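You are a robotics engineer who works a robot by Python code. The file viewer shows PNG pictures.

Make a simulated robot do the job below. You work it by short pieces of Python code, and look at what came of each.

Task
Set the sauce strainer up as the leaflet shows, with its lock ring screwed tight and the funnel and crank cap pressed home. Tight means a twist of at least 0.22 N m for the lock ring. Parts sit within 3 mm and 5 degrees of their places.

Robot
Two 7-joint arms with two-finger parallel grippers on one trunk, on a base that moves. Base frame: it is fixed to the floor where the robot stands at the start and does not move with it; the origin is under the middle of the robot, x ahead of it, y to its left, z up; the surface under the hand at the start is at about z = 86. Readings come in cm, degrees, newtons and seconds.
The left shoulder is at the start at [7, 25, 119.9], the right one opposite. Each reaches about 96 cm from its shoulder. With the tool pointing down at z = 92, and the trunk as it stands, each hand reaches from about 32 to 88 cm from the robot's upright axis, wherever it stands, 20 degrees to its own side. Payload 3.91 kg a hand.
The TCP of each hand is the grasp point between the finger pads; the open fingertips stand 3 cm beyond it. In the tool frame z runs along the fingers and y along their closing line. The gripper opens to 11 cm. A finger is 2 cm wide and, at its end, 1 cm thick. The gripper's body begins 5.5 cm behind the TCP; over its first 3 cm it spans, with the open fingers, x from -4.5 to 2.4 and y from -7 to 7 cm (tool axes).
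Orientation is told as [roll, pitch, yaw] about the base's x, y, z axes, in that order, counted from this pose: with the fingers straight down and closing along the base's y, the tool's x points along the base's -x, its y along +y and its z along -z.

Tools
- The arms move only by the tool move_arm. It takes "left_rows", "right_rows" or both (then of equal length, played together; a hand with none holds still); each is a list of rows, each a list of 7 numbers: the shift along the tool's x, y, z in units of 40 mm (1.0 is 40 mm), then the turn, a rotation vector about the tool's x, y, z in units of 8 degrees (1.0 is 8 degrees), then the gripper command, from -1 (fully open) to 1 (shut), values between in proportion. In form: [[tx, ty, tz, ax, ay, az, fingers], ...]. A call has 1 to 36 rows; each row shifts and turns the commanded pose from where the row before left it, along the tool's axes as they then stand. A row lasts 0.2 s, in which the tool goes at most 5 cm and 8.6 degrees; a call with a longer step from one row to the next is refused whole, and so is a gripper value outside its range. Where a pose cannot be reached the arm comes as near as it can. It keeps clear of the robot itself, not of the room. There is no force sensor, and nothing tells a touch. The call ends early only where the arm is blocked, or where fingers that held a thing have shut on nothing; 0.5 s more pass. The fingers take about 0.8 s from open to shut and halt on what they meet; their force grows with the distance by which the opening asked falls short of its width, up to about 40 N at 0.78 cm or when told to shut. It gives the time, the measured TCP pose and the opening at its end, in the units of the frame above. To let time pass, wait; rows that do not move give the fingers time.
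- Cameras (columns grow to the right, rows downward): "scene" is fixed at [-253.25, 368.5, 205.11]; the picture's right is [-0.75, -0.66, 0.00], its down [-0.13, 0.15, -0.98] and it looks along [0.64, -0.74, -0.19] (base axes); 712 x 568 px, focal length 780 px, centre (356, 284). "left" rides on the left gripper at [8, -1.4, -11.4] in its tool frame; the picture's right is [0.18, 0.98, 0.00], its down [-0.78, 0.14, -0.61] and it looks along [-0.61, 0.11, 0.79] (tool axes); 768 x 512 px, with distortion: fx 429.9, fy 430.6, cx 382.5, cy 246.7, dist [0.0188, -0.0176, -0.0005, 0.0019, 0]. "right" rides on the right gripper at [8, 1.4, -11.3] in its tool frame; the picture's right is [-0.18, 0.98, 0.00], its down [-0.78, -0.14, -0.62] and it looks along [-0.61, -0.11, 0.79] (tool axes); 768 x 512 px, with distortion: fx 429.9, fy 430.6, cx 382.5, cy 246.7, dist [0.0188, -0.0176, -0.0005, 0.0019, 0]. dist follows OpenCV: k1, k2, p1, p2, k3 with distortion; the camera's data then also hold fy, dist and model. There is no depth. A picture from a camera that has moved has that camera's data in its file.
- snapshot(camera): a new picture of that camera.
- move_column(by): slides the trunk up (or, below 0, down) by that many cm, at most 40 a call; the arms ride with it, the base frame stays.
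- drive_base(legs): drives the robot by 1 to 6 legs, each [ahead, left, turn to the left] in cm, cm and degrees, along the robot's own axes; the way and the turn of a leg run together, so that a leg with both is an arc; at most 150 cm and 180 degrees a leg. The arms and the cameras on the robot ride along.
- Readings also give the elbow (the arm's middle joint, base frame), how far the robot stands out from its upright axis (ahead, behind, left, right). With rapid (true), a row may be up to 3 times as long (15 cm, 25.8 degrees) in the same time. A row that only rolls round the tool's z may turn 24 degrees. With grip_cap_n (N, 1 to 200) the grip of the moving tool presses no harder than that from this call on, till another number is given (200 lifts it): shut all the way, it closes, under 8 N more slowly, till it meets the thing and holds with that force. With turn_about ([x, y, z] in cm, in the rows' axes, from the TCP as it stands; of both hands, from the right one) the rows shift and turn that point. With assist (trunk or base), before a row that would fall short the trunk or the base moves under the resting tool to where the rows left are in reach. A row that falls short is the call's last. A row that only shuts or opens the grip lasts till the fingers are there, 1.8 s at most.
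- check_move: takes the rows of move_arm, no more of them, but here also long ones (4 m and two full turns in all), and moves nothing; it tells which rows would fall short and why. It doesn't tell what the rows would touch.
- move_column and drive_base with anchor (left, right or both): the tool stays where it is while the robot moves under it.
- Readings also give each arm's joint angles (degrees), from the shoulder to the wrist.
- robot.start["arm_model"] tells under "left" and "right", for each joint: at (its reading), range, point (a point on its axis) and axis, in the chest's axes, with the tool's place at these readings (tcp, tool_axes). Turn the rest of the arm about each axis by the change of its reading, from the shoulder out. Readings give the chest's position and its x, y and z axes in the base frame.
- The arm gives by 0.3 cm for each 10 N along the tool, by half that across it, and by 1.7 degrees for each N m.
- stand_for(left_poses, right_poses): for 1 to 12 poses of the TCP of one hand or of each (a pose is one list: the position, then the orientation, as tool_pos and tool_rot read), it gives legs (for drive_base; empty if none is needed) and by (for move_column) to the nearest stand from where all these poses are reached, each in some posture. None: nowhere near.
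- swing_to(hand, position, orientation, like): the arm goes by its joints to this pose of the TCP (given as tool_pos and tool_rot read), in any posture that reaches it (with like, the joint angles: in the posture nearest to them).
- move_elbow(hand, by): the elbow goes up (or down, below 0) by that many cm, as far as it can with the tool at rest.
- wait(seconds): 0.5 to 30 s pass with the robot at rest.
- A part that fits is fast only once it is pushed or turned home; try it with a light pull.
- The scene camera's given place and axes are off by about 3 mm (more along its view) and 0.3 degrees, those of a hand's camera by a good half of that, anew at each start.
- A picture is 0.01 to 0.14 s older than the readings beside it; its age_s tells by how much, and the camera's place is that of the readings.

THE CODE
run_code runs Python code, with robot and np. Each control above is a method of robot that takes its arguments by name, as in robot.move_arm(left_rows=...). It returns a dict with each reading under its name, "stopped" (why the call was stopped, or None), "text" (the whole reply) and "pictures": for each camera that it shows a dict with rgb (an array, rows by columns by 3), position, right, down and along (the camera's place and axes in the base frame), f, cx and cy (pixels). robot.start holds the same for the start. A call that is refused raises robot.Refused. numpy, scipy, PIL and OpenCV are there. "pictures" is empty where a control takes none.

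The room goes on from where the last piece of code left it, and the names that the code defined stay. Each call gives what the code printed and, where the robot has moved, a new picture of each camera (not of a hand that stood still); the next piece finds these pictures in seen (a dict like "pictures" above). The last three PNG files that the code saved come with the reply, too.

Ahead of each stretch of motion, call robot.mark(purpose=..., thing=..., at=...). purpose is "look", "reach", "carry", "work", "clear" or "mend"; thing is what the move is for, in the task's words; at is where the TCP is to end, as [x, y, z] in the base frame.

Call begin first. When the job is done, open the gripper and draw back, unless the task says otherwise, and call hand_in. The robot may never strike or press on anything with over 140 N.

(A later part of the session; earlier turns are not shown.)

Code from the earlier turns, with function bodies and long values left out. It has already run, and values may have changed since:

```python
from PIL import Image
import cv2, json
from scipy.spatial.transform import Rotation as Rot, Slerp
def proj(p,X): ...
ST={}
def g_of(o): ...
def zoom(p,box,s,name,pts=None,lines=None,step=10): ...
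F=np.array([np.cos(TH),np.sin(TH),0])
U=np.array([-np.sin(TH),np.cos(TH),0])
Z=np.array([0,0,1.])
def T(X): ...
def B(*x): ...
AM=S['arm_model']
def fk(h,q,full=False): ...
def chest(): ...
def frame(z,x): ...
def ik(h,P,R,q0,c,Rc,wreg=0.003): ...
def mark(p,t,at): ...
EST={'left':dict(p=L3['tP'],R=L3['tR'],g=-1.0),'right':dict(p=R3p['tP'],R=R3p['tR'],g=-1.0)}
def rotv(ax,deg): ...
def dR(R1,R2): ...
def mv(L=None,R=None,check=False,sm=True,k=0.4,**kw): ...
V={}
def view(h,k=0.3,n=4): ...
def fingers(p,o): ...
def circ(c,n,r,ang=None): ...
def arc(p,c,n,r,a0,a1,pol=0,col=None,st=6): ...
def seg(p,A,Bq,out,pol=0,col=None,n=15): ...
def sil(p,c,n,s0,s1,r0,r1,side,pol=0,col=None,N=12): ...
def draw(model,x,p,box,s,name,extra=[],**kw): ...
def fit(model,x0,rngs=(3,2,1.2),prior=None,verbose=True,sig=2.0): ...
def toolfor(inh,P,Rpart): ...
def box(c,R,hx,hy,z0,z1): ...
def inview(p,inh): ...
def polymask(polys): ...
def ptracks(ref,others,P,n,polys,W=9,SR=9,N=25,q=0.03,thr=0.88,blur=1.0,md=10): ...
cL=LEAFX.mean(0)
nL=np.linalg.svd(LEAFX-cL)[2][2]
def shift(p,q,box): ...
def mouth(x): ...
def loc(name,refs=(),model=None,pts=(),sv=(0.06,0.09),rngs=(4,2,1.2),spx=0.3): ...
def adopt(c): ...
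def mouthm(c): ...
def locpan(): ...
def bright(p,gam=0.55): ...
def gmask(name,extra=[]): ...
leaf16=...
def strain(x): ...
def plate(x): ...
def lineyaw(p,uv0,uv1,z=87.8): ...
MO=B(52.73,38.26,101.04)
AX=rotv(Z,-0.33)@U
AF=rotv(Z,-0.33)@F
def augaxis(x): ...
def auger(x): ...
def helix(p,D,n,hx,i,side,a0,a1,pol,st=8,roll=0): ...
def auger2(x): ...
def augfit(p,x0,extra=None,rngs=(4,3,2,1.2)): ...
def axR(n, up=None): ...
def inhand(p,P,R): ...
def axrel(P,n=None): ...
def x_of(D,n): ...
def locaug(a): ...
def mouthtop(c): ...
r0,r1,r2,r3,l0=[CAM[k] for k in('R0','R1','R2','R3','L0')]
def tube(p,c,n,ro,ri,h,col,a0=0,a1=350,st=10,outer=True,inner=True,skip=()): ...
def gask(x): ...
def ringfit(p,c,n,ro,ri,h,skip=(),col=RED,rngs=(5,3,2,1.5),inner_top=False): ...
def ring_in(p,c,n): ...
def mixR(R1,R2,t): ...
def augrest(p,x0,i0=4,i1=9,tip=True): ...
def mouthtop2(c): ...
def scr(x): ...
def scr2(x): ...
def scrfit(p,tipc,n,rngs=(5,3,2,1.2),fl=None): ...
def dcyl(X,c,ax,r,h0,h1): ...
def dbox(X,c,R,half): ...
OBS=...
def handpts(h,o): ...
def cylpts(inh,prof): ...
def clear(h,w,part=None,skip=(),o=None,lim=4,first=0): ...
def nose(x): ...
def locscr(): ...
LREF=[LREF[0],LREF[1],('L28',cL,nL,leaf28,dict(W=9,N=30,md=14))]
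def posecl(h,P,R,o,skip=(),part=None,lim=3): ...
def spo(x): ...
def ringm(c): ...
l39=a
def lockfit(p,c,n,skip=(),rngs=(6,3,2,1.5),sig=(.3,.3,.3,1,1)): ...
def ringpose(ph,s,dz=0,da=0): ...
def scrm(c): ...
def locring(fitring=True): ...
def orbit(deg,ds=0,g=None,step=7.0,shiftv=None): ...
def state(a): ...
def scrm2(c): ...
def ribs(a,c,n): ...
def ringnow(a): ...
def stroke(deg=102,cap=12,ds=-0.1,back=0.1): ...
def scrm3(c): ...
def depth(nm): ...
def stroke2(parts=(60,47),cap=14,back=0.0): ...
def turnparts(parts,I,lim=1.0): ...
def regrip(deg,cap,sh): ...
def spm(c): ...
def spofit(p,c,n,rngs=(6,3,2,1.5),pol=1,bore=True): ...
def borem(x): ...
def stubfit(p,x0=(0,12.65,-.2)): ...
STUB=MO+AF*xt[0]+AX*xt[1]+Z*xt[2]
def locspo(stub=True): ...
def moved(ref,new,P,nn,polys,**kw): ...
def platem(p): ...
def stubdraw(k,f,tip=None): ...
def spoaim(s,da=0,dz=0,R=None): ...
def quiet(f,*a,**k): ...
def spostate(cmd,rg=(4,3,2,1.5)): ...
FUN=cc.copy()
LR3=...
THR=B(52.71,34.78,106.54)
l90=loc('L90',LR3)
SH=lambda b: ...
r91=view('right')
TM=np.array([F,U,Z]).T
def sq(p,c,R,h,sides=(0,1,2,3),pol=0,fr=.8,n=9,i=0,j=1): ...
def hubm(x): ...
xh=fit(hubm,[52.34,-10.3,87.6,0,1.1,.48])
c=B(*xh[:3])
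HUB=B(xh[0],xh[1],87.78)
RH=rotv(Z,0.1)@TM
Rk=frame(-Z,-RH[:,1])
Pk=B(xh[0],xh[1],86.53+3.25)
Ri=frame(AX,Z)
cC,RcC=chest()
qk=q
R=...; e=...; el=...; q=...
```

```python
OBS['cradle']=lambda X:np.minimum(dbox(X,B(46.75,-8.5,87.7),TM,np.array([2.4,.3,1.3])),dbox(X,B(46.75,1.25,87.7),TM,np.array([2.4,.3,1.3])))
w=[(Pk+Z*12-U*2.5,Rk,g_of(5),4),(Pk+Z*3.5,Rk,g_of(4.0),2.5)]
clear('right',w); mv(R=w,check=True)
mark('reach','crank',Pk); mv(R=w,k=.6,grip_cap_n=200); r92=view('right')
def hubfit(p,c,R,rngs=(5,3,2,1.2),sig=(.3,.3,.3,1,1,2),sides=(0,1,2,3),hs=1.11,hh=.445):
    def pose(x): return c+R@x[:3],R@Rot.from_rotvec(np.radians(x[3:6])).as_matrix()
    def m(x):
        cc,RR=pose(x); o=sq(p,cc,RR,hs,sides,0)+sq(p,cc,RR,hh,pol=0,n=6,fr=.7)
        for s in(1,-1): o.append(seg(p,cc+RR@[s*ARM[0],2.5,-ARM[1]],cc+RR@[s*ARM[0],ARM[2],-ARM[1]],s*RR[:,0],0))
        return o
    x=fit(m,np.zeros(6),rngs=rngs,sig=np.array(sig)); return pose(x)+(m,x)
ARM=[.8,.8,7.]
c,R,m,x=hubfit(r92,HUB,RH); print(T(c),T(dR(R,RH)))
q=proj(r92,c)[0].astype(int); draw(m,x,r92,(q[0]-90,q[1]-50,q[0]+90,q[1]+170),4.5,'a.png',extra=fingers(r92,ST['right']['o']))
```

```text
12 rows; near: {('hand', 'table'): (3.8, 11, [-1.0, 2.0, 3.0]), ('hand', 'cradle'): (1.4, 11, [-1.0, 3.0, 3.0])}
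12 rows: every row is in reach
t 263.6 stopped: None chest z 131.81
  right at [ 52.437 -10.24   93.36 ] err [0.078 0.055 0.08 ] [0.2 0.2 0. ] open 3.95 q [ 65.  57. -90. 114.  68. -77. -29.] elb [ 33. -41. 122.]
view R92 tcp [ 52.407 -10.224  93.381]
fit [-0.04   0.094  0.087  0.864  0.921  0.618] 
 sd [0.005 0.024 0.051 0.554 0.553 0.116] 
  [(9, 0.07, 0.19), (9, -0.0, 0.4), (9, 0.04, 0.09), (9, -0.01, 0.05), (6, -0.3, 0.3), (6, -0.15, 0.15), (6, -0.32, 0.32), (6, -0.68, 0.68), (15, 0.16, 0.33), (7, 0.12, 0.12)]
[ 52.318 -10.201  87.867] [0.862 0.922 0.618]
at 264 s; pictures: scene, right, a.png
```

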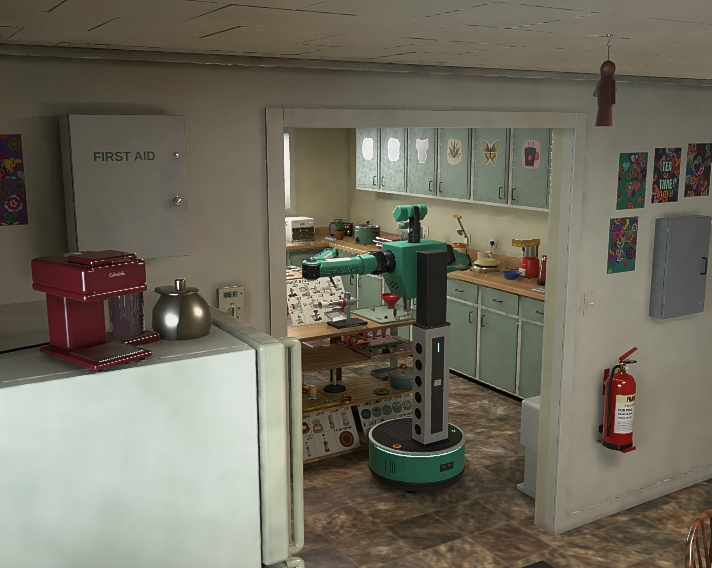

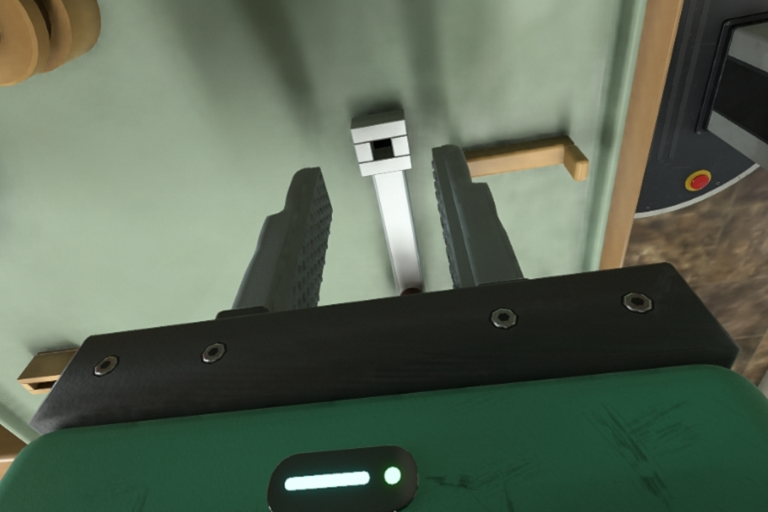

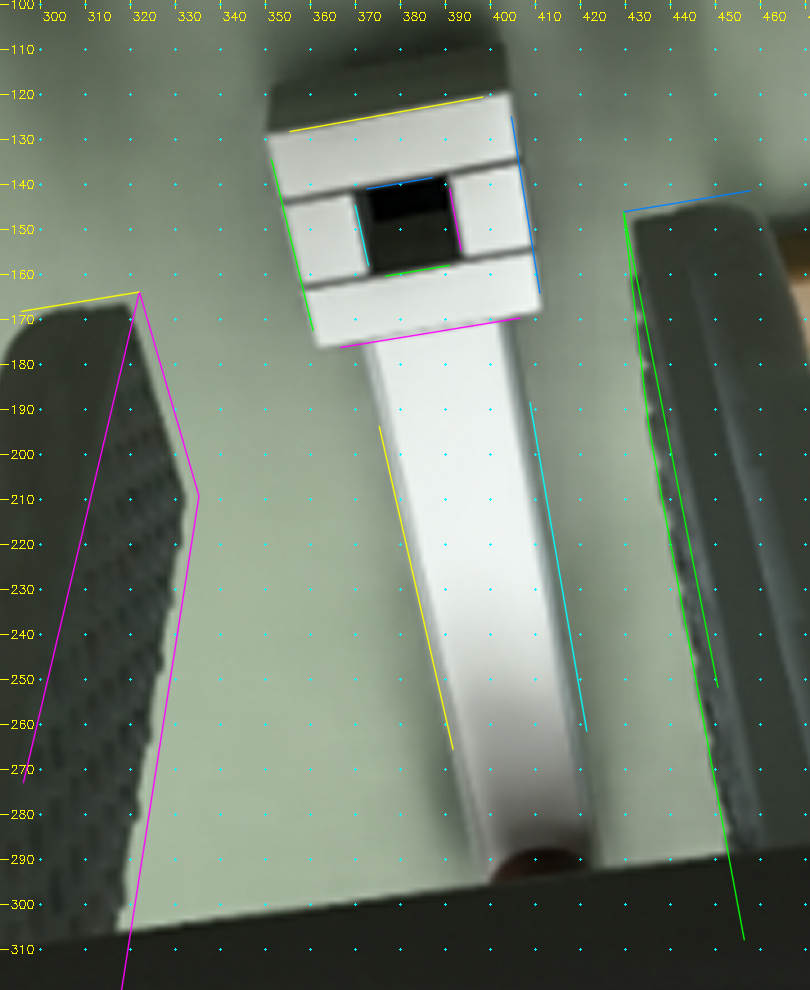

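```python
def armm(x):
    o=[]
    for p,cc,y1 in((r92,B(x[0],x[1],x[2]),5.5),(r91,HUB,7),(r1,HUB,7)):
        RR=rotv(Z,x[3])@TM
        if p is r92: o+=sq(p,cc,RR,x[6],(0,2,3),-1)+[seg(p,cc+RR@[sx*.55,sy*x[7],0],cc+RR@[sx*1.0,sy*x[7],0],sy*RR[:,1],1,n=4) for sx in(1,-1) for sy in(1,-1)]
        for s in(1,-1): o.append(seg(p,cc+RR@[s*(x[4] if p is r92 else x[8]),2.0,-x[5]],cc+RR@[s*(x[4] if p is r92 else x[8]),y1,-x[5]],s*RR[:,0],-1))
    return o
xa_=fit(armm,[52.32,-10.2,87.8,.2,.62,.8,1.09,.47,.7],sig=np.array([1,1,.05,2,1,.1,1,1,1]))
c=B(*xa_[:3]); RH=rotv(Z,xa_[3])@TM; Rk=frame(-Z,-RH[:,1])
adopt(r92); Pk=B(xa_[0]-.05,xa_[1],86.53+3.25)
mv(R=[(Pk,Rk,None,1.2)],k=0.3)
r93=view('right'); q=proj(r93,c)[0].astype(int)
zoom(r93,(q[0]-110,q[1]-70,q[0]+110,q[1]+110),4.5,'a.png',lines=fingers(r93,ST['right']['o'])+box(c,RH,1.11,1.11,-1.22,0)[:2])
```

```text
fit [ 52.323 -10.183  87.8     0.351   0.645   0.881   1.109   0.49    0.676] 
 sd [0.005 0.024 0.05  0.089 0.004 0.054 0.005 0.004 0.006] 
  [(9, -0.05, 0.08), (9, -0.07, 0.07), (9, 0.08, 0.08), (4, 0.05, 0.06), (4, -0.06, 0.06), (4, -0.01, 0.08), (4, -0.06, 0.06), (15, 0.04, 0.09), (15, 0.07, 0.07), (15, 0.13, 0.13), (15, -0.2, 0.2), (6, -0.94, 0.94), (15, 0.16, 0.16)]
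t 265.2 stopped: None chest z 131.8
  right at [ 52.51  -10.238  89.82 ] err [ 0.237 -0.055  0.04 ] [-0.1   -0.1   -0.251] open 3.95 q [ 62.  55. -91. 112.  65. -74. -28.] elb [ 34. -40. 120.]
view R93 tcp [ 52.423 -10.227  89.798]
at 265 s; pictures: scene, right, a.png
```

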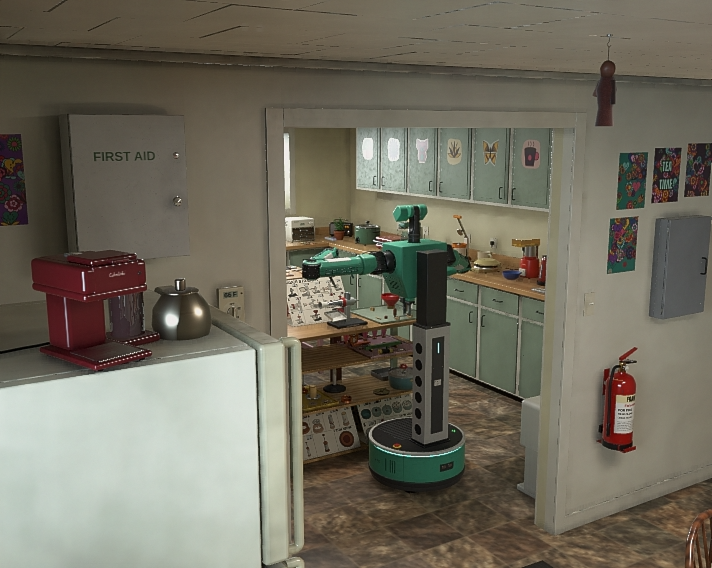

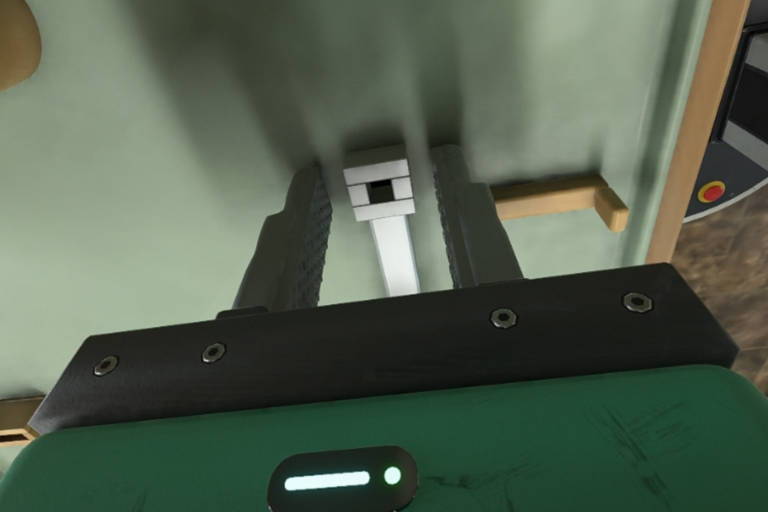

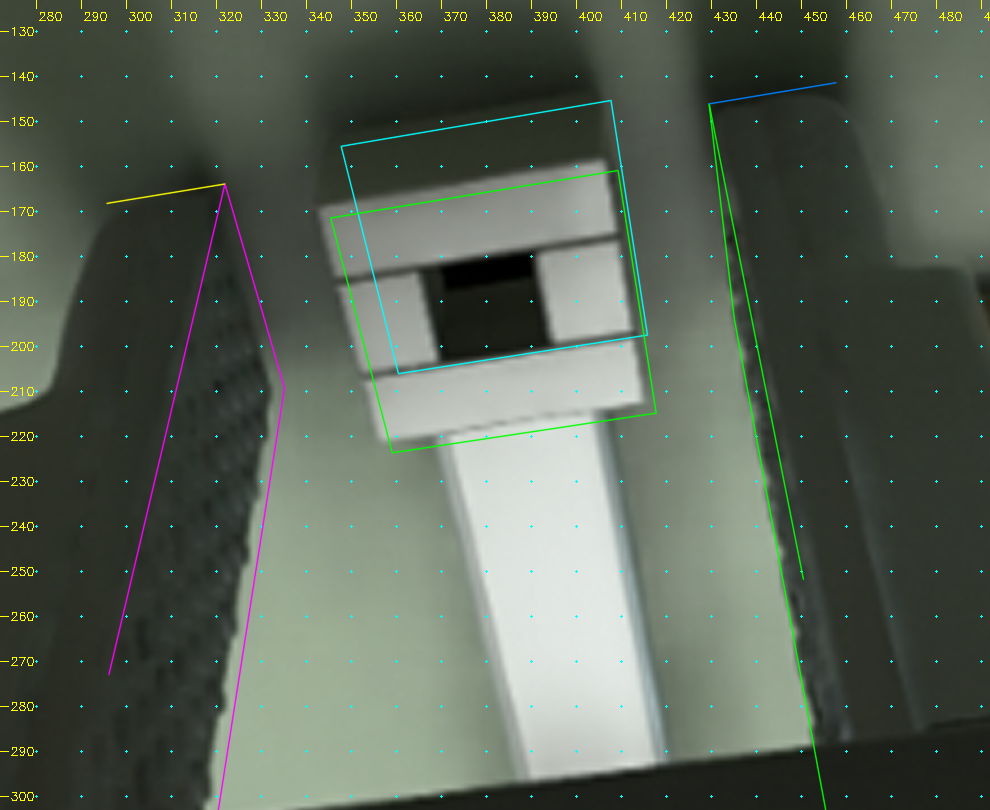

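```python
def hubfit(p,c,R,rngs=(5,3,2,1.2),sig=(.3,.3,.3,1,1,2),pol=-1,arm=True):
    def pose(x): return c+R@x[:3],R@Rot.from_rotvec(np.radians(x[3:6])).as_matrix()
    def m(x):
        cc,RR=pose(x); o=sq(p,cc,RR,1.109,(0,2,3),pol)+sq(p,cc,RR,.44,(0,1,2,3),-pol,n=6,fr=.7)
        if arm:
            for s in(1,-1): o.append(seg(p,cc+RR@[s*.645,2.3,-.88],cc+RR@[s*.645,6,-.88],s*RR[:,0],pol))
        return o
    x=fit(m,np.zeros(6),rngs=rngs,sig=np.array(sig)); return pose(x)+(m,x)
c1,R1,m,x=hubfit(r93,c,RH,sig=(.3,.3,.3,.01,.01,2)); print(T(c1),inhand(r93,c1,R1)[0])
mv(R=[(None,None,1)],k=0,sm=False)
r94=view('right',k=0); c2,R2,m,x=hubfit(r94,c1,R1,sig=(.3,.3,.3,.1,.1,2)); print(T(c2),inhand(r94,c2,R2))
h_in=inhand(r94,c2,R2)
q=proj(r94,c2)[0].astype(int); draw(m,x,r94,(q[0]-110,q[1]-70,q[0]+110,q[1]+110),4.5,'a.png',extra=fingers(r94,ST['right']['o']))
```

```text
fit [ 0.088 -0.092 -0.031  0.    -0.    -0.272] 
 sd [0.005 0.017 0.033 0.01  0.01  0.055] 
  [(9, 0.04, 0.17), (9, 0.05, 0.06), (9, 0.01, 0.12), (6, -0.69, 0.69), (6, -0.64, 0.64), (6, -0.62, 0.62), (6, -0.73, 0.73), (15, 0.09, 0.09), (15, 0.15, 0.15)]
[ 52.412 -10.274  87.768] [0.043 0.016 2.03 ]
t 265.8 stopped: None chest z 131.8
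  right at [ 52.469 -10.24   89.84 ] err [ 0.127 -0.036  0.053] [-0.042 -0.032 -0.132] open 2.25 q [ 62.  55. -91. 112.  65. -74. -28.] elb [ 34. -40. 120.]
view R94 tcp [ 52.38  -10.228  89.815]
fit [-0.     0.005  0.002  0.002 -0.012  0.116] 
 sd [0.006 0.019 0.036 0.099 0.098 0.062] 
  [(9, 0.08, 0.08), (7, -0.04, 0.16), (9, -0.09, 0.16), (6, -0.43, 0.43), (6, -0.64, 0.64), (6, -0.92, 0.92), (6, -0.84, 0.84), (15, 0.1, 0.1), (15, 0.06, 0.06)]
[ 52.412 -10.269  87.77 ] (array([ 0.036, -0.028,  2.045]), array([[-0.002, -1.   ,  0.002],
       [-1.   ,  0.001, -0.002],
       [ 0.002, -0.002, -1.   ]]))
at 266 s; pictures: scene, right, a.png
```

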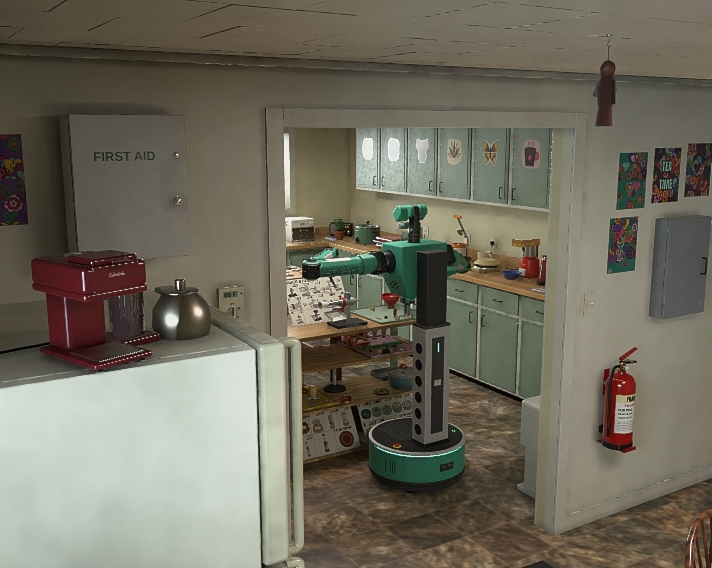

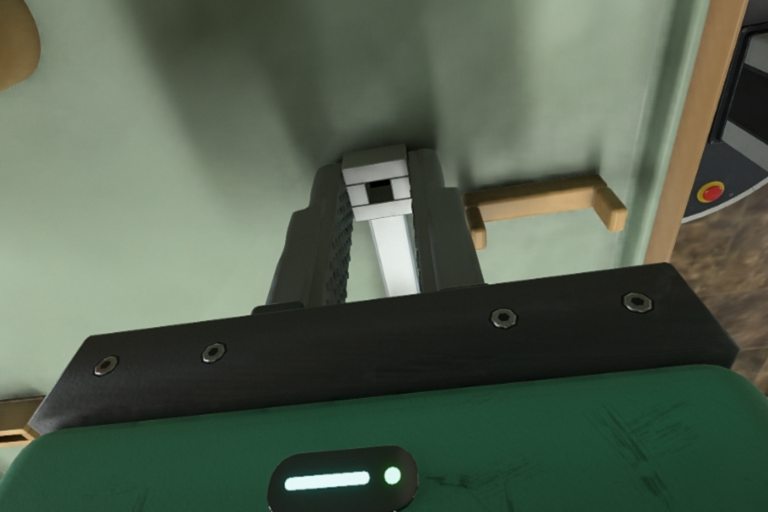

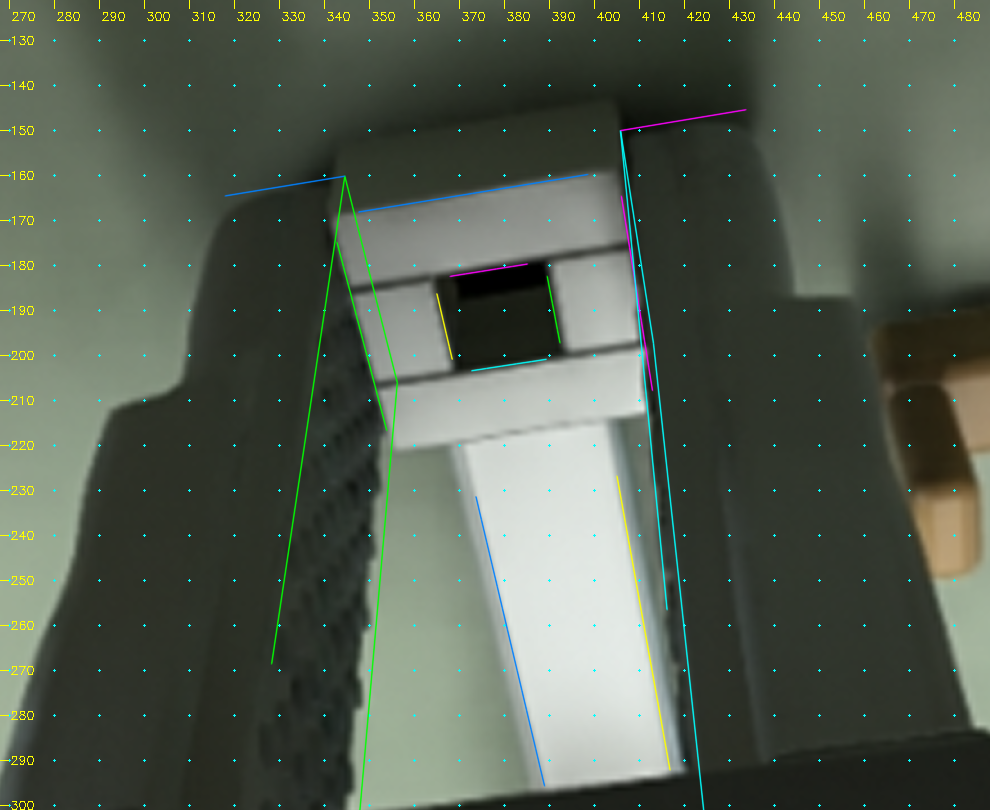

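```python
RCK=np.array([-AF,-Z,-AX]).T; print(np.linalg.det(RCK))
crk=np.array([[x,y,z] for x in(-1.1,1.1) for y in np.arange(-1.1,11.2,1) for z in(-1.2,0)]+[[x,10+y,z] for x in(-1.1,1.1) for y in(-1.1,1.1) for z in(2,4.5)]); crk=h_in[0]+crk@h_in[1].T
Pi,Ri=toolfor(h_in,SH(21.4),RCK); print(T(Pi),T(dR(Ri,frame(AX,Z))))
p0=EST['right']['p']; R_0=EST['right']['R']; del OBS['handle']
def Rt(t,u): return rotv(F,90*t)@R_0@rotv([0,0,1],180*u)
w=[(p0+Z*4,None,1,1.5),(p0+Z*9+U*2,Rt(.1,.1),1,3),(p0+Z*13+U*8,Rt(.35,.35),1),(p0+Z*14+U*16,Rt(.65,.65),1),(p0+Z*13+U*23,Rt(.9,.9),1),(Pi-AX*3+Z*.5,Ri,1),(Pi,Ri,1,1.5)]
clear('right',w,part=crk,o=2.25,first=4); t=mv(R=w,check=True)
if 'every row' in t:
    mark('carry','crank',toolfor(h_in,SH(27.8),RCK)[0]); mv(R=w,k=.6); r95=view('right'); l96=view('left',k=0)
```

```text
1.0000000000000002
[ 52.652  19.355 100.999] [0.134 0.085 0.086]
36 rows; near: {('hand', 'cradle'): (3.7, 4, [0.0, 2.1, 3.0]), ('part', 'shaft'): (3.9, 35, [0.1, 1.1, 3.2]), ('part', 'plate'): (2.4, 35, [-10.9, -1.1, 3.2]), ('part', 'table'): (3.4, 35, [-11.1, 1.1, 0.0]), ('part', 'cradle'): (3.9, 4, [0.1, 1.1, 3.2])}
36 rows: every row is in reach
t 273.3 stopped: None chest z 131.74
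  right at [ 52.809  19.37  100.93 ] err [ 0.157  0.015 -0.069] [ 0.03  -0.2   -0.356] open 2.25 q [ 33.  35. -63. 101. 138. -32.  86.] elb [ 31. -30. 104.]
view R95 tcp [ 52.808  19.441 100.912]
view L96 tcp [ 41.323  44.777 118.228]
at 273 s; pictures: scene, right
```

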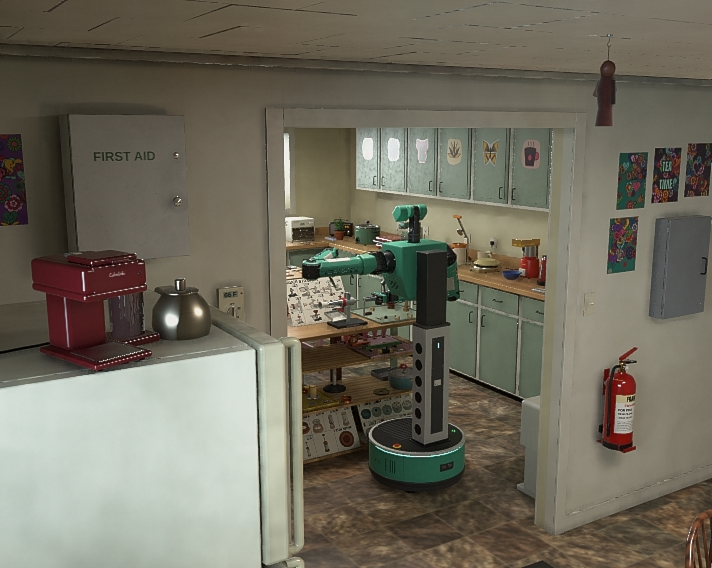

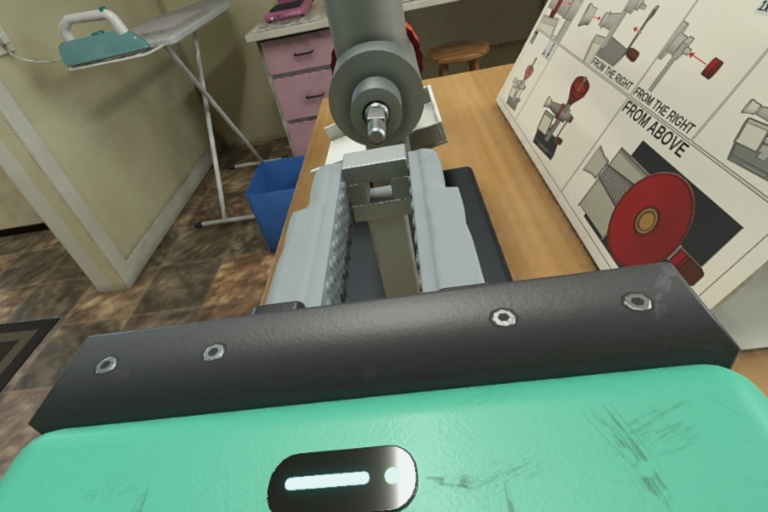

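```python
gmask('R95',extra=[[(325,0),(425,0),(450,140),(330,150)]])
LRr=[('L3',cL,nL,[[(365,208),(660,5),(765,5),(765,345),(690,340),(610,320),(560,180),(515,180),(530,305),(400,300)]],{'W':9,'N':70,'md':10}),LREF[0]]
r95=loc('R95',LRr)
gmask('L96',extra=[[(325,110),(470,40),(630,60),(665,195),(635,275),(520,225),(345,235)]])
LR90=[('L90',cL,nL,[[(350,228),(510,228),(545,318),(322,292)],[(640,275),(648,252),(738,275),(712,385),(680,330),(640,322)]],{'W':7,'N':50,'md':8})]
l96=loc('L96',LR90)
c,R=inview(r95,h_in)
ls=[circ(SH(28.98),AX,1.25),circ(SH(26.45),AX,.35)]+box(SH(27.75),RCK,.42,.42,-1.2,0)[:2]+box(c,R,1.11,1.11,-1.2,0)[:2]
zoom(r95,(335,70,420,155),11,'a.png',lines=ls)
zoom(r95,(325,130,430,235),9,'b.png',lines=ls)
zoom(l96,(235,85,345,175),9,'c.png',lines=ls)
```

```text
L3 32 tracks {'R95': 32}
L16 28 tracks {'R95': 28}
loc R95 [-0.077  0.017 -0.075  0.036  0.188 -0.121] rms 0.1559506848977363 
 tcp [ 52.781  19.377 100.957] vs aim [ 0.017 -0.032  0.018] [ 0.025 -0.277 -0.149]
L90 44 tracks {'L96': 44}
loc L96 [ 0.032 -0.008  0.03   0.02   0.003 -0.031] rms 0.08802180846560977 
 tcp [ 41.337  44.79  118.187] vs aim [ 0.003  0.193 -0.011] [-0.157  0.065  0.012]
at 273 s; pictures: a.png, b.png, c.png
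```

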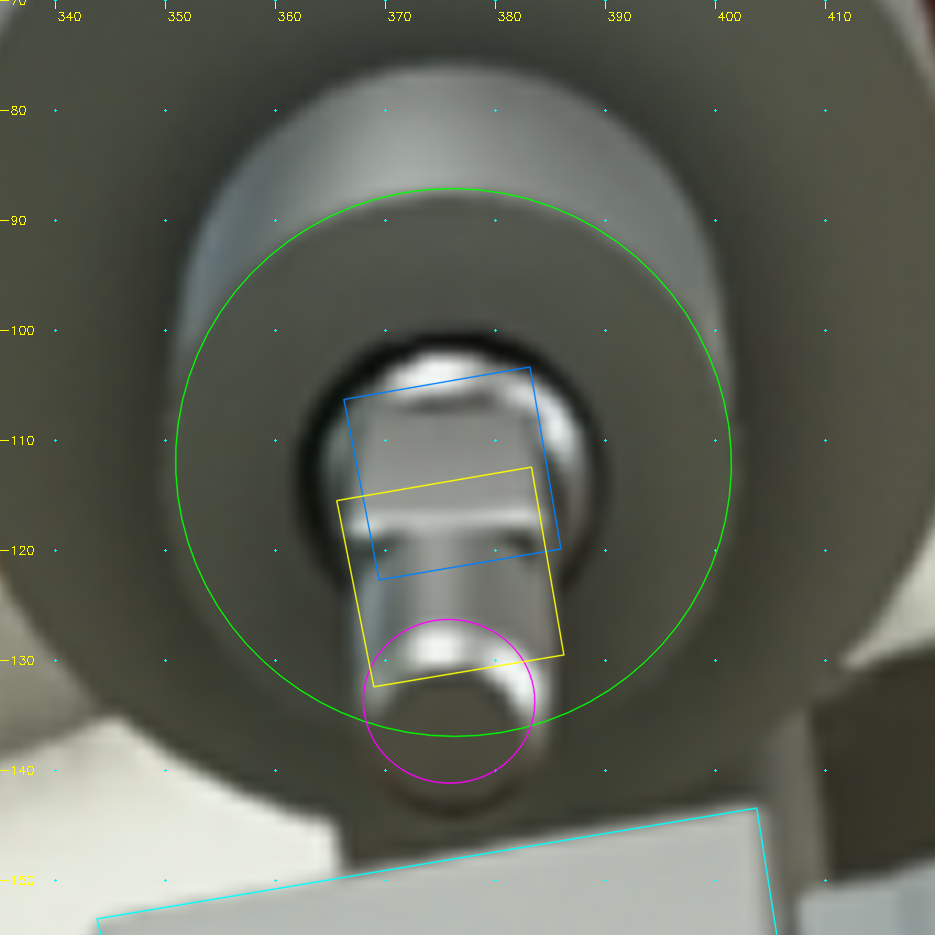

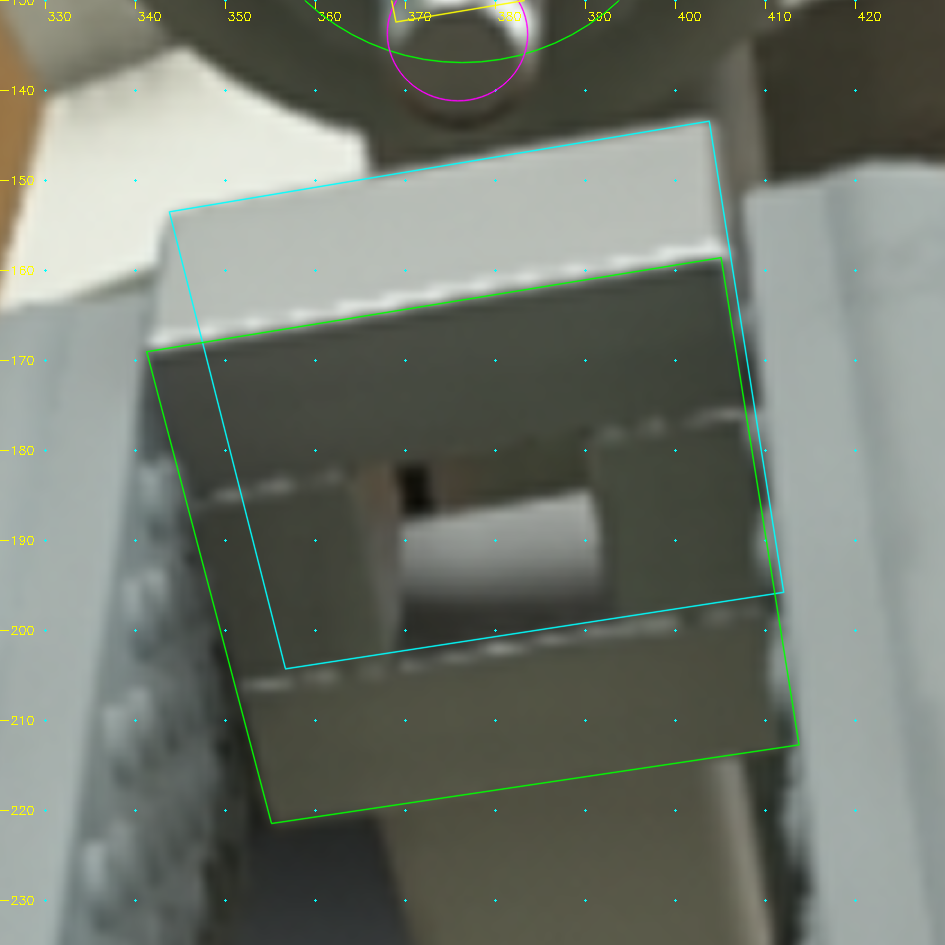

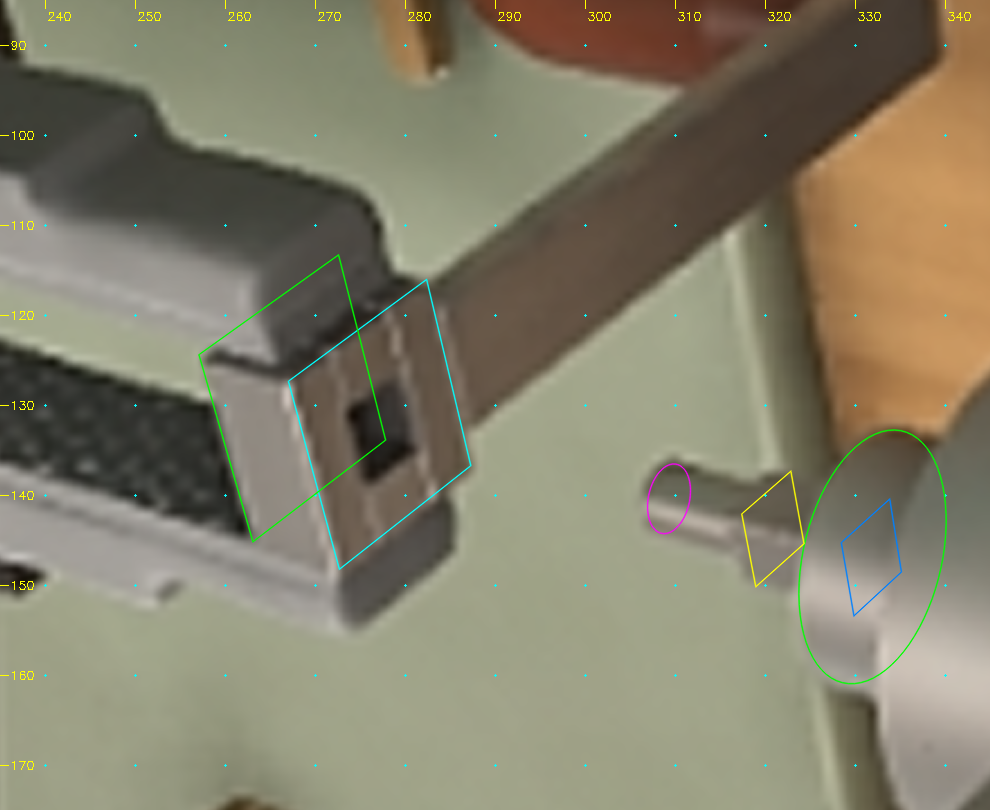

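```python
def shaftm(x):
    tip=B(*x[:3]); R=rotv(AX,x[4])@RCK; s=tip+AX*x[5]; h=x[6]; up=-R[:,1]; ex=R[:,0]
    o=[sil(p,tip,AX,.15,.9,x[3],x[3],sd,(1 if p is not r95 else 0),N=8) for p in(l96,l90,r95) for sd in(1,-1)]
    o+=[arc(r95,tip,AX,x[7],20,160,1,st=14)]
    o+=[arc(p,tip+AX*.05,AX,x[3]-.02,100,180,1,st=16) for p in(l96,l90)]
    o+=[seg(r95,s+up*(h-.05)-ex*.28,s+up*(h-.05)+ex*.28,up,1,n=10),seg(r95,s+AX*x[8]+up*h-ex*.25,s+AX*x[8]+up*h+ex*.25,AX,-1,n=10),seg(r95,s+AX*x[9]+up*h-ex*.28,s+AX*x[9]+up*h+ex*.28,AX,-1,n=10)]
    o+=[seg(r95,s+up*h+sd*ex*x[10]+AX*.25,s+up*h+sd*ex*x[10]+AX*1.0,sd*ex,-1,n=6) for sd in(1,-1)]
    return o
xs_=fit(shaftm,[52.68,26.33,100.98,.385,7,1.25,.4,.29,1.3,.08,.35],rngs=(2,1.5,1),sig=np.array([.2,.2,.2,.05,5,.2,.01,.05,.2,.1,.05]))
draw(shaftm,xs_,r95,(350,95,402,150),18,'a.png'); draw(shaftm,xs_,l96,(298,125,338,160),22,'b.png')
def hub2(x,ps,c,R):
    cc=c+R@x[:3]; RR=R@Rot.from_rotvec(np.radians(x[3:6])).as_matrix(); ci=cc-RR[:,2]*1.2; l=ps
    o=sq(l,ci,RR,.43,pol=1,n=5,fr=.6)+[seg(l,cc+RR@[-.9,-1.12,0],cc+RR@[.9,-1.12,0],RR[:,2],0,n=12)]
    o+=[seg(l,ci+RR@[-.72,1.8,.02],ci+RR@[-.72,9,.02],-RR[:,0],1,n=25),seg(l,ci+RR@[.72,1.8,.38],ci+RR@[.72,9,.38],RR[:,0],0,n=25)]
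    return o
c,R=inview(r95,h_in); x=fit(lambda x:hub2(x,l96,c,R),np.zeros(6),sig=np.array([.1,.2,.2,1,.3,.3]))
draw(lambda x:hub2(x,l96,c,R),x,l96,(245,75,345,160),10,'c.png'); print(T(c),T(c+R@x[:3]))
```

```text
fit [ 52.662  26.321 101.007   0.381   6.973   1.162   0.4     0.25    1.191   0.105   0.388] 
 sd [0.004 0.013 0.008 0.004 0.858 0.039 0.01  0.01  0.021 0.02  0.008] 
  [(8, -0.13, 0.13), (8, 0.17, 0.17), (8, 0.18, 0.18), (8, -0.01, 0.01), (5, -0.18, 0.31), (8, -0.17, 0.19), (11, 0.06, 0.21), (6, -0.05, 0.12), (6, 0.14, 0.14), (10, -0.01, 0.06), (9, -0.01, 0.01), (10, -0.0, 0.12), (6, -0.03, 0.25), (4, 0.02, 0.31)]
fit [ 0.03  -0.09  -0.088  0.111 -0.266 -0.167] 
 sd [0.071 0.082 0.091 0.384 0.29  0.273] 
  [(5, -0.04, 0.04), (5, 0.36, 0.36), (5, -0.43, 0.43), (5, -0.08, 0.08), (11, 0.17, 0.17), (25, -0.18, 0.18), (22, -0.79, 0.79)]
[ 52.775  21.422 100.999] [ 52.745  21.51  101.089]
at 273 s; pictures: a.png, b.png, c.png
```

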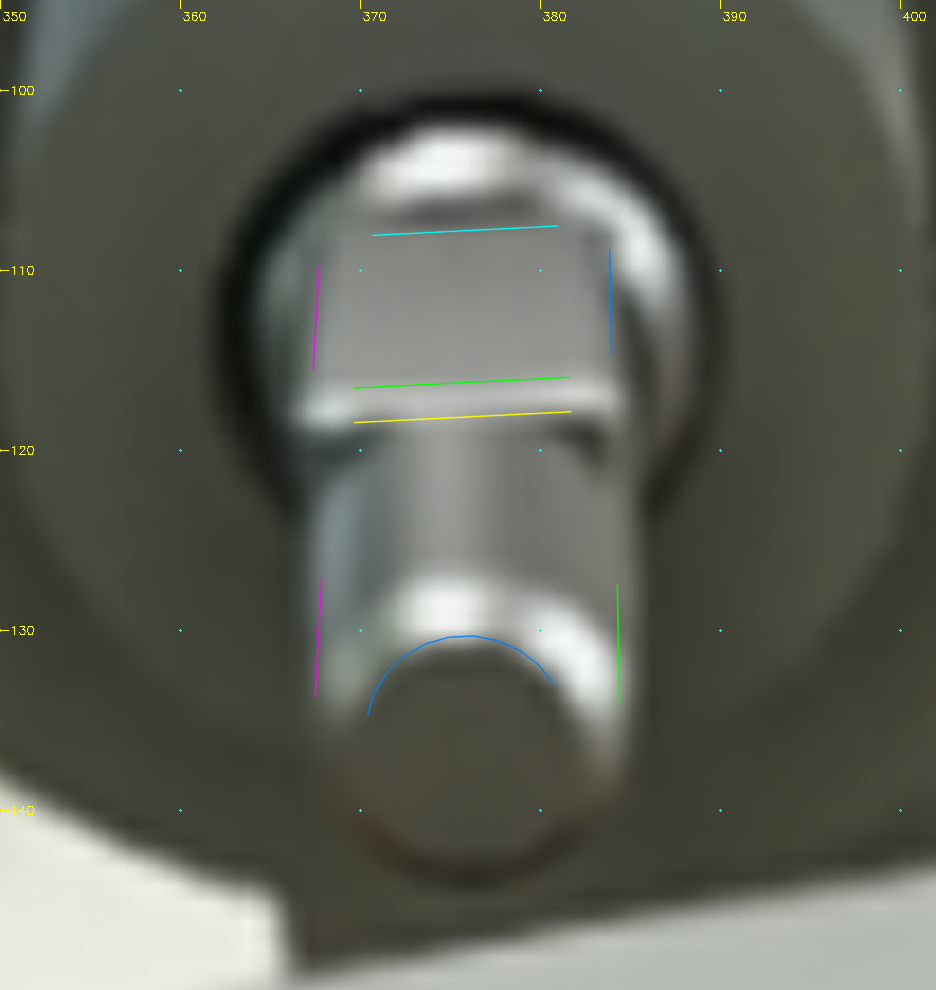

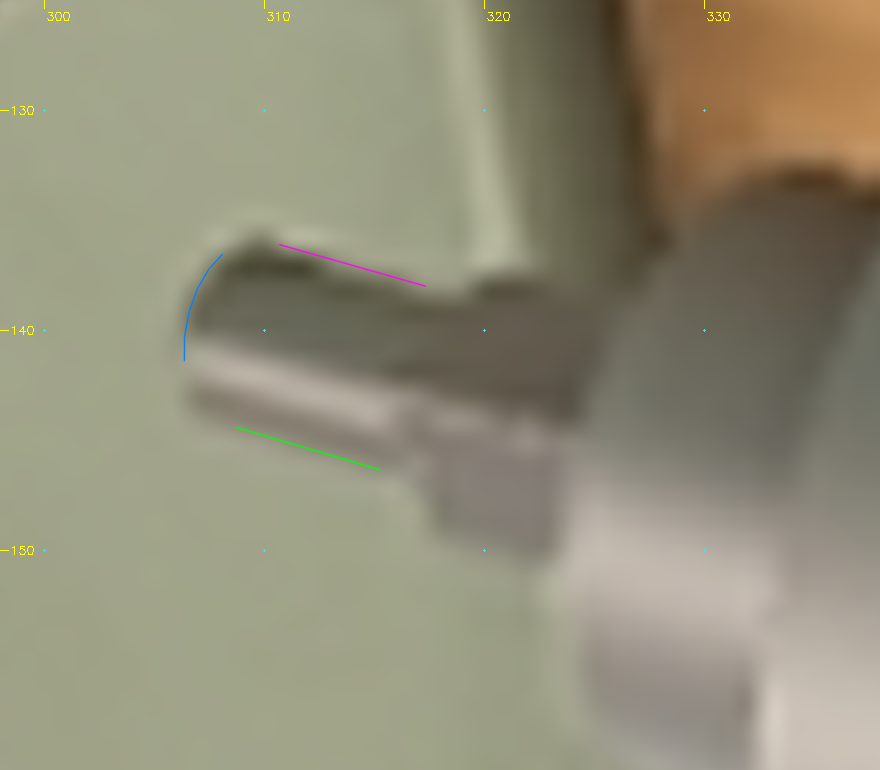

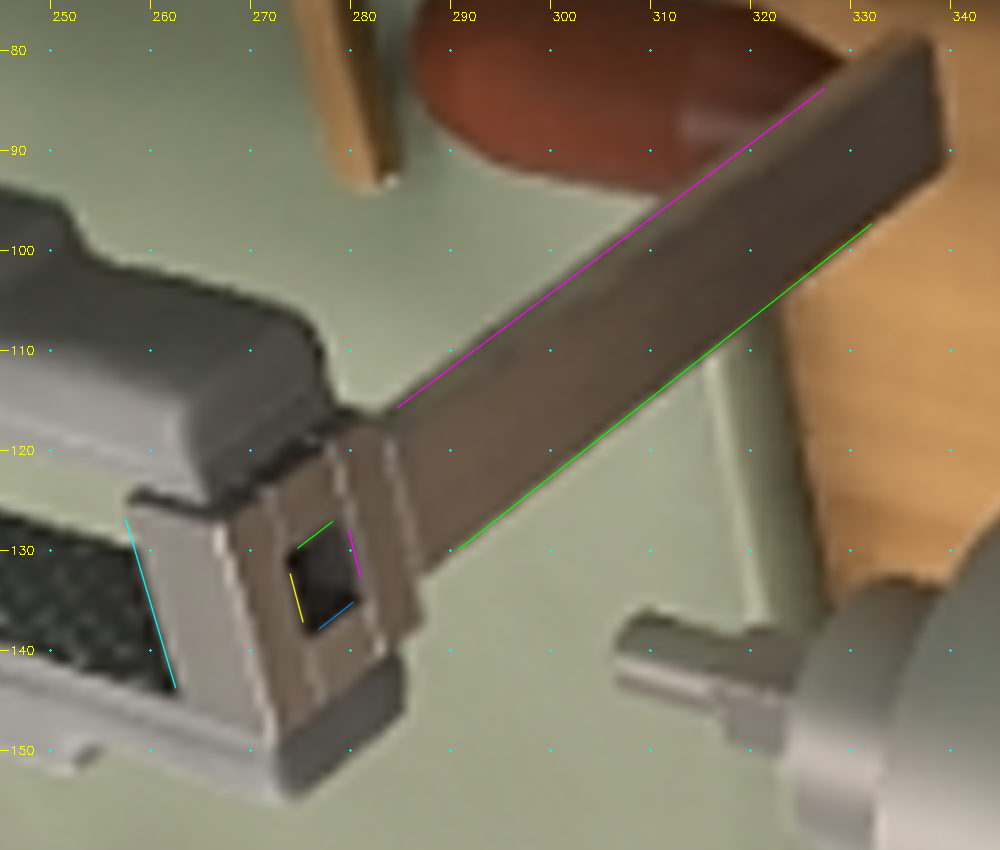

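```python
PIN=B(*xs_[:3]); ROLL=7.0
PL_=lambda b:PIN+AX*(b-xs_[1])
def pinm(x,l):
    tip=PIN+AF*x[0]+Z*x[1]; return [sil(l,tip,AX,.25,.9,.381,.381,sd,1,N=8) for sd in(1,-1)]
def holeL(l,c,R):
    def m(x):
        cc=c+x[0]*AX+x[1]*Z; ci=cc-R[:,2]*1.2
        return sq(l,ci,R,.43,pol=1,n=5,fr=.6)+[seg(l,cc+R@[-.9,-1.12,0],cc+R@[.9,-1.12,0],R[:,2],0,n=12)]
    return fit(m,[0,0],rngs=(2,1.2),sig=np.array([.2,.2])),m
x,m=holeL(l96,c,R)
adopt(r95); Pi,Ri=toolfor(h_in,PL_(24.75)-Z*x[1],rotv(AX,ROLL)@RCK)
mv(R=[(Pi,Ri,1,1.0)],k=0)
def both(ex=[[(325,0),(425,0),(450,140),(330,150)]]):
    r=view('right',k=0); gmask(r['name'],extra=ex); r=loc(r['name'],LRr)
    l=quiet(view,'left',k=0); gmask(l['name']); l=quiet(loc,l['name'],LR90); return r,l
r97,l98=both(); c,R=inview(r97,h_in); print('hub vs line',T(c-PL_(T(c)[1])),T(c),T(dR(R,RCK)))
ls=[circ(SH(28.98),AX,1.25),circ(PIN+AX*.1,AX,.381),np.array([PL_(23),PL_(30)])]+box(c,R,1.11,1.11,-1.2,0)[:2]+box(c,R,.43,.43,-1.2,0)[:1]
zoom(r97,(325,105,430,225),8,'a.png',lines=ls); zoom(l98,(275,110,345,165),14,'b.png',lines=ls)
```

```text
fit [0.053 0.054] 
 sd [0.022 0.022] 
  [(5, -0.16, 0.16), (5, 0.36, 0.36), (5, -0.32, 0.32), (5, -0.09, 0.09), (11, 0.16, 0.16)]
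t 275.0 stopped: None chest z 131.74
  right at [ 52.521  22.748 100.91 ] err [-0.145  0.042  0.002] [-0.154  0.315  0.162] open 2.25 q [ 36.  31. -66. 100. 138. -29.  93.] elb [ 33. -28. 104.]
view R97 tcp [ 52.502  22.748 100.887]
L3 27 tracks {'R97': 27}
L16 24 tracks {'R97': 24}
loc R97 [-0.007 -0.012 -0.063 -0.039  0.191 -0.116] rms 0.14212677364147688 
 tcp [ 52.55   22.701 100.914] vs aim [-0.116 -0.005  0.006] [-0.174  0.1    0.153]
hub vs line [-0.122 -0.    -0.055] [ 52.531  24.746 100.952] [-0.143  7.1    0.142]
at 275 s; pictures: scene, right, a.png, b.png
```

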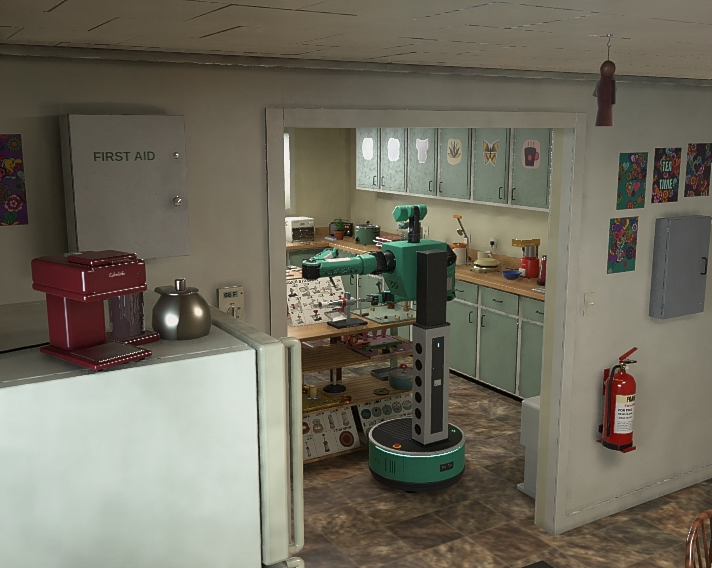

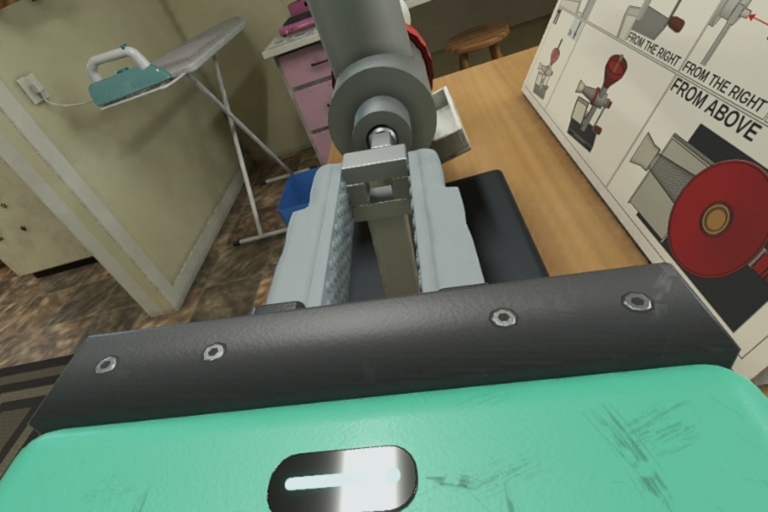

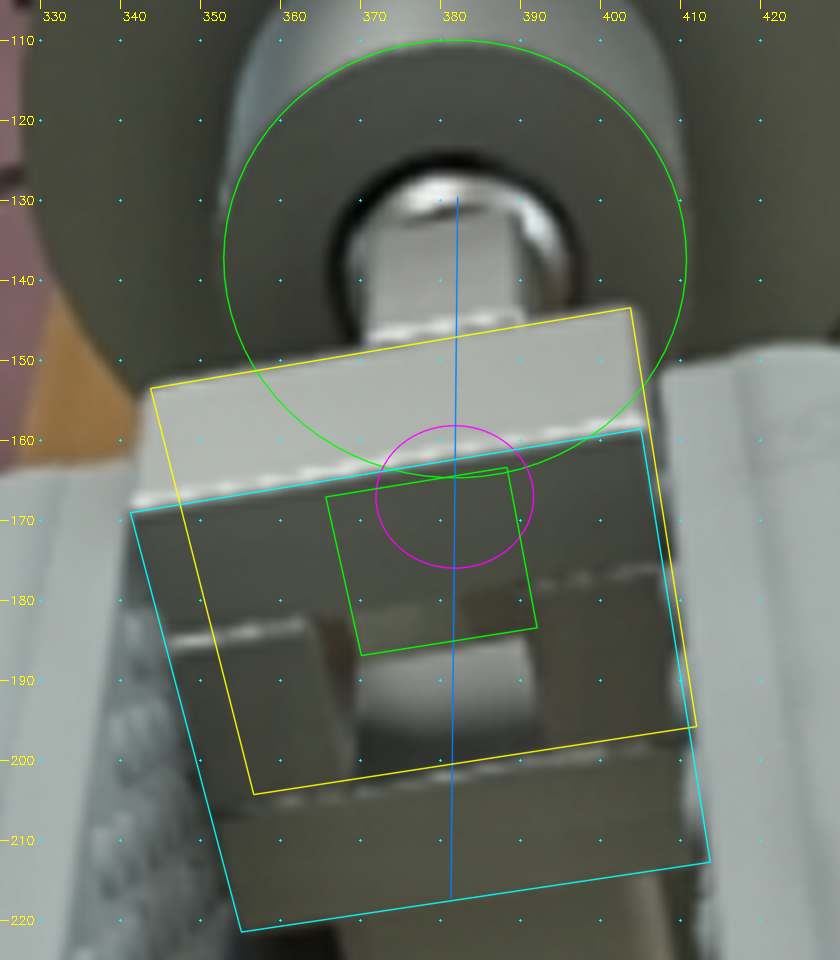

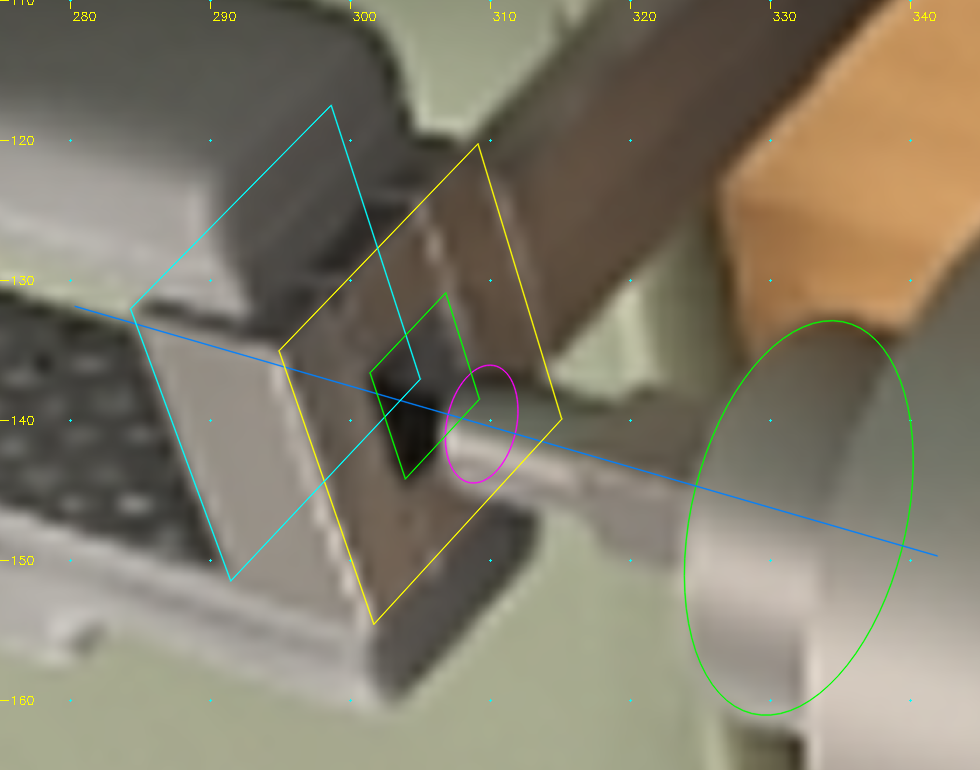

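```python
p0=EST['right']['p'].copy()
mark('work','crank',p0+AX*2.8)
mv(R=[(p0+AF*.09+AX*.2,None,1,.3),(p0+AF*.09+AX*1.25,None,1,.3)],k=0)
def hubstate():
    r,l=quiet(both); c,R=inview(r,h_in); x,m=quiet(holeL,l,c,R) if T(c)[1]<25 else (None,None)
    print(r['name'],'hub b %.2f'%T(c)[1],'vs line',T(c-PL_(T(c)[1])),'rot',T(dR(R,RCK)),'lag',T(r['tP']-EST['right']['p']),T(dR(r['tR'],EST['right']['R'])),'inhand',shift(V['R97'],r,(345,155,405,175)))
    ls=[circ(SH(28.98),AX,1.25),circ(PIN+AX*.1,AX,.381)]+box(c,R,1.11,1.11,-1.2,0)[:2]
    zoom(r,(325,115,430,235),8,'a.png',lines=ls); zoom(l,(285,110,355,165),14,'b.png',lines=ls); return r,l,c,R
r,l,c,R=hubstate()
```

```text
t 276.7 stopped: None chest z 131.74
  right at [ 52.795  23.922 100.93 ] err [ 0.031 -0.033  0.022] [-0.154  0.315  0.162] open 2.25 q [ 36.  30. -67.  99. 138. -28.  94.] elb [ 34. -27. 104.]
R99 hub b 25.98 vs line [ 0.034 -0.    -0.006] rot [-0.144  7.098  0.151] lag [-0.051 -0.02   0.055] [-0.175  0.098  0.162] inhand [0.06 0.02 1.  ]
at 277 s; pictures: scene, right, a.png, b.png
```

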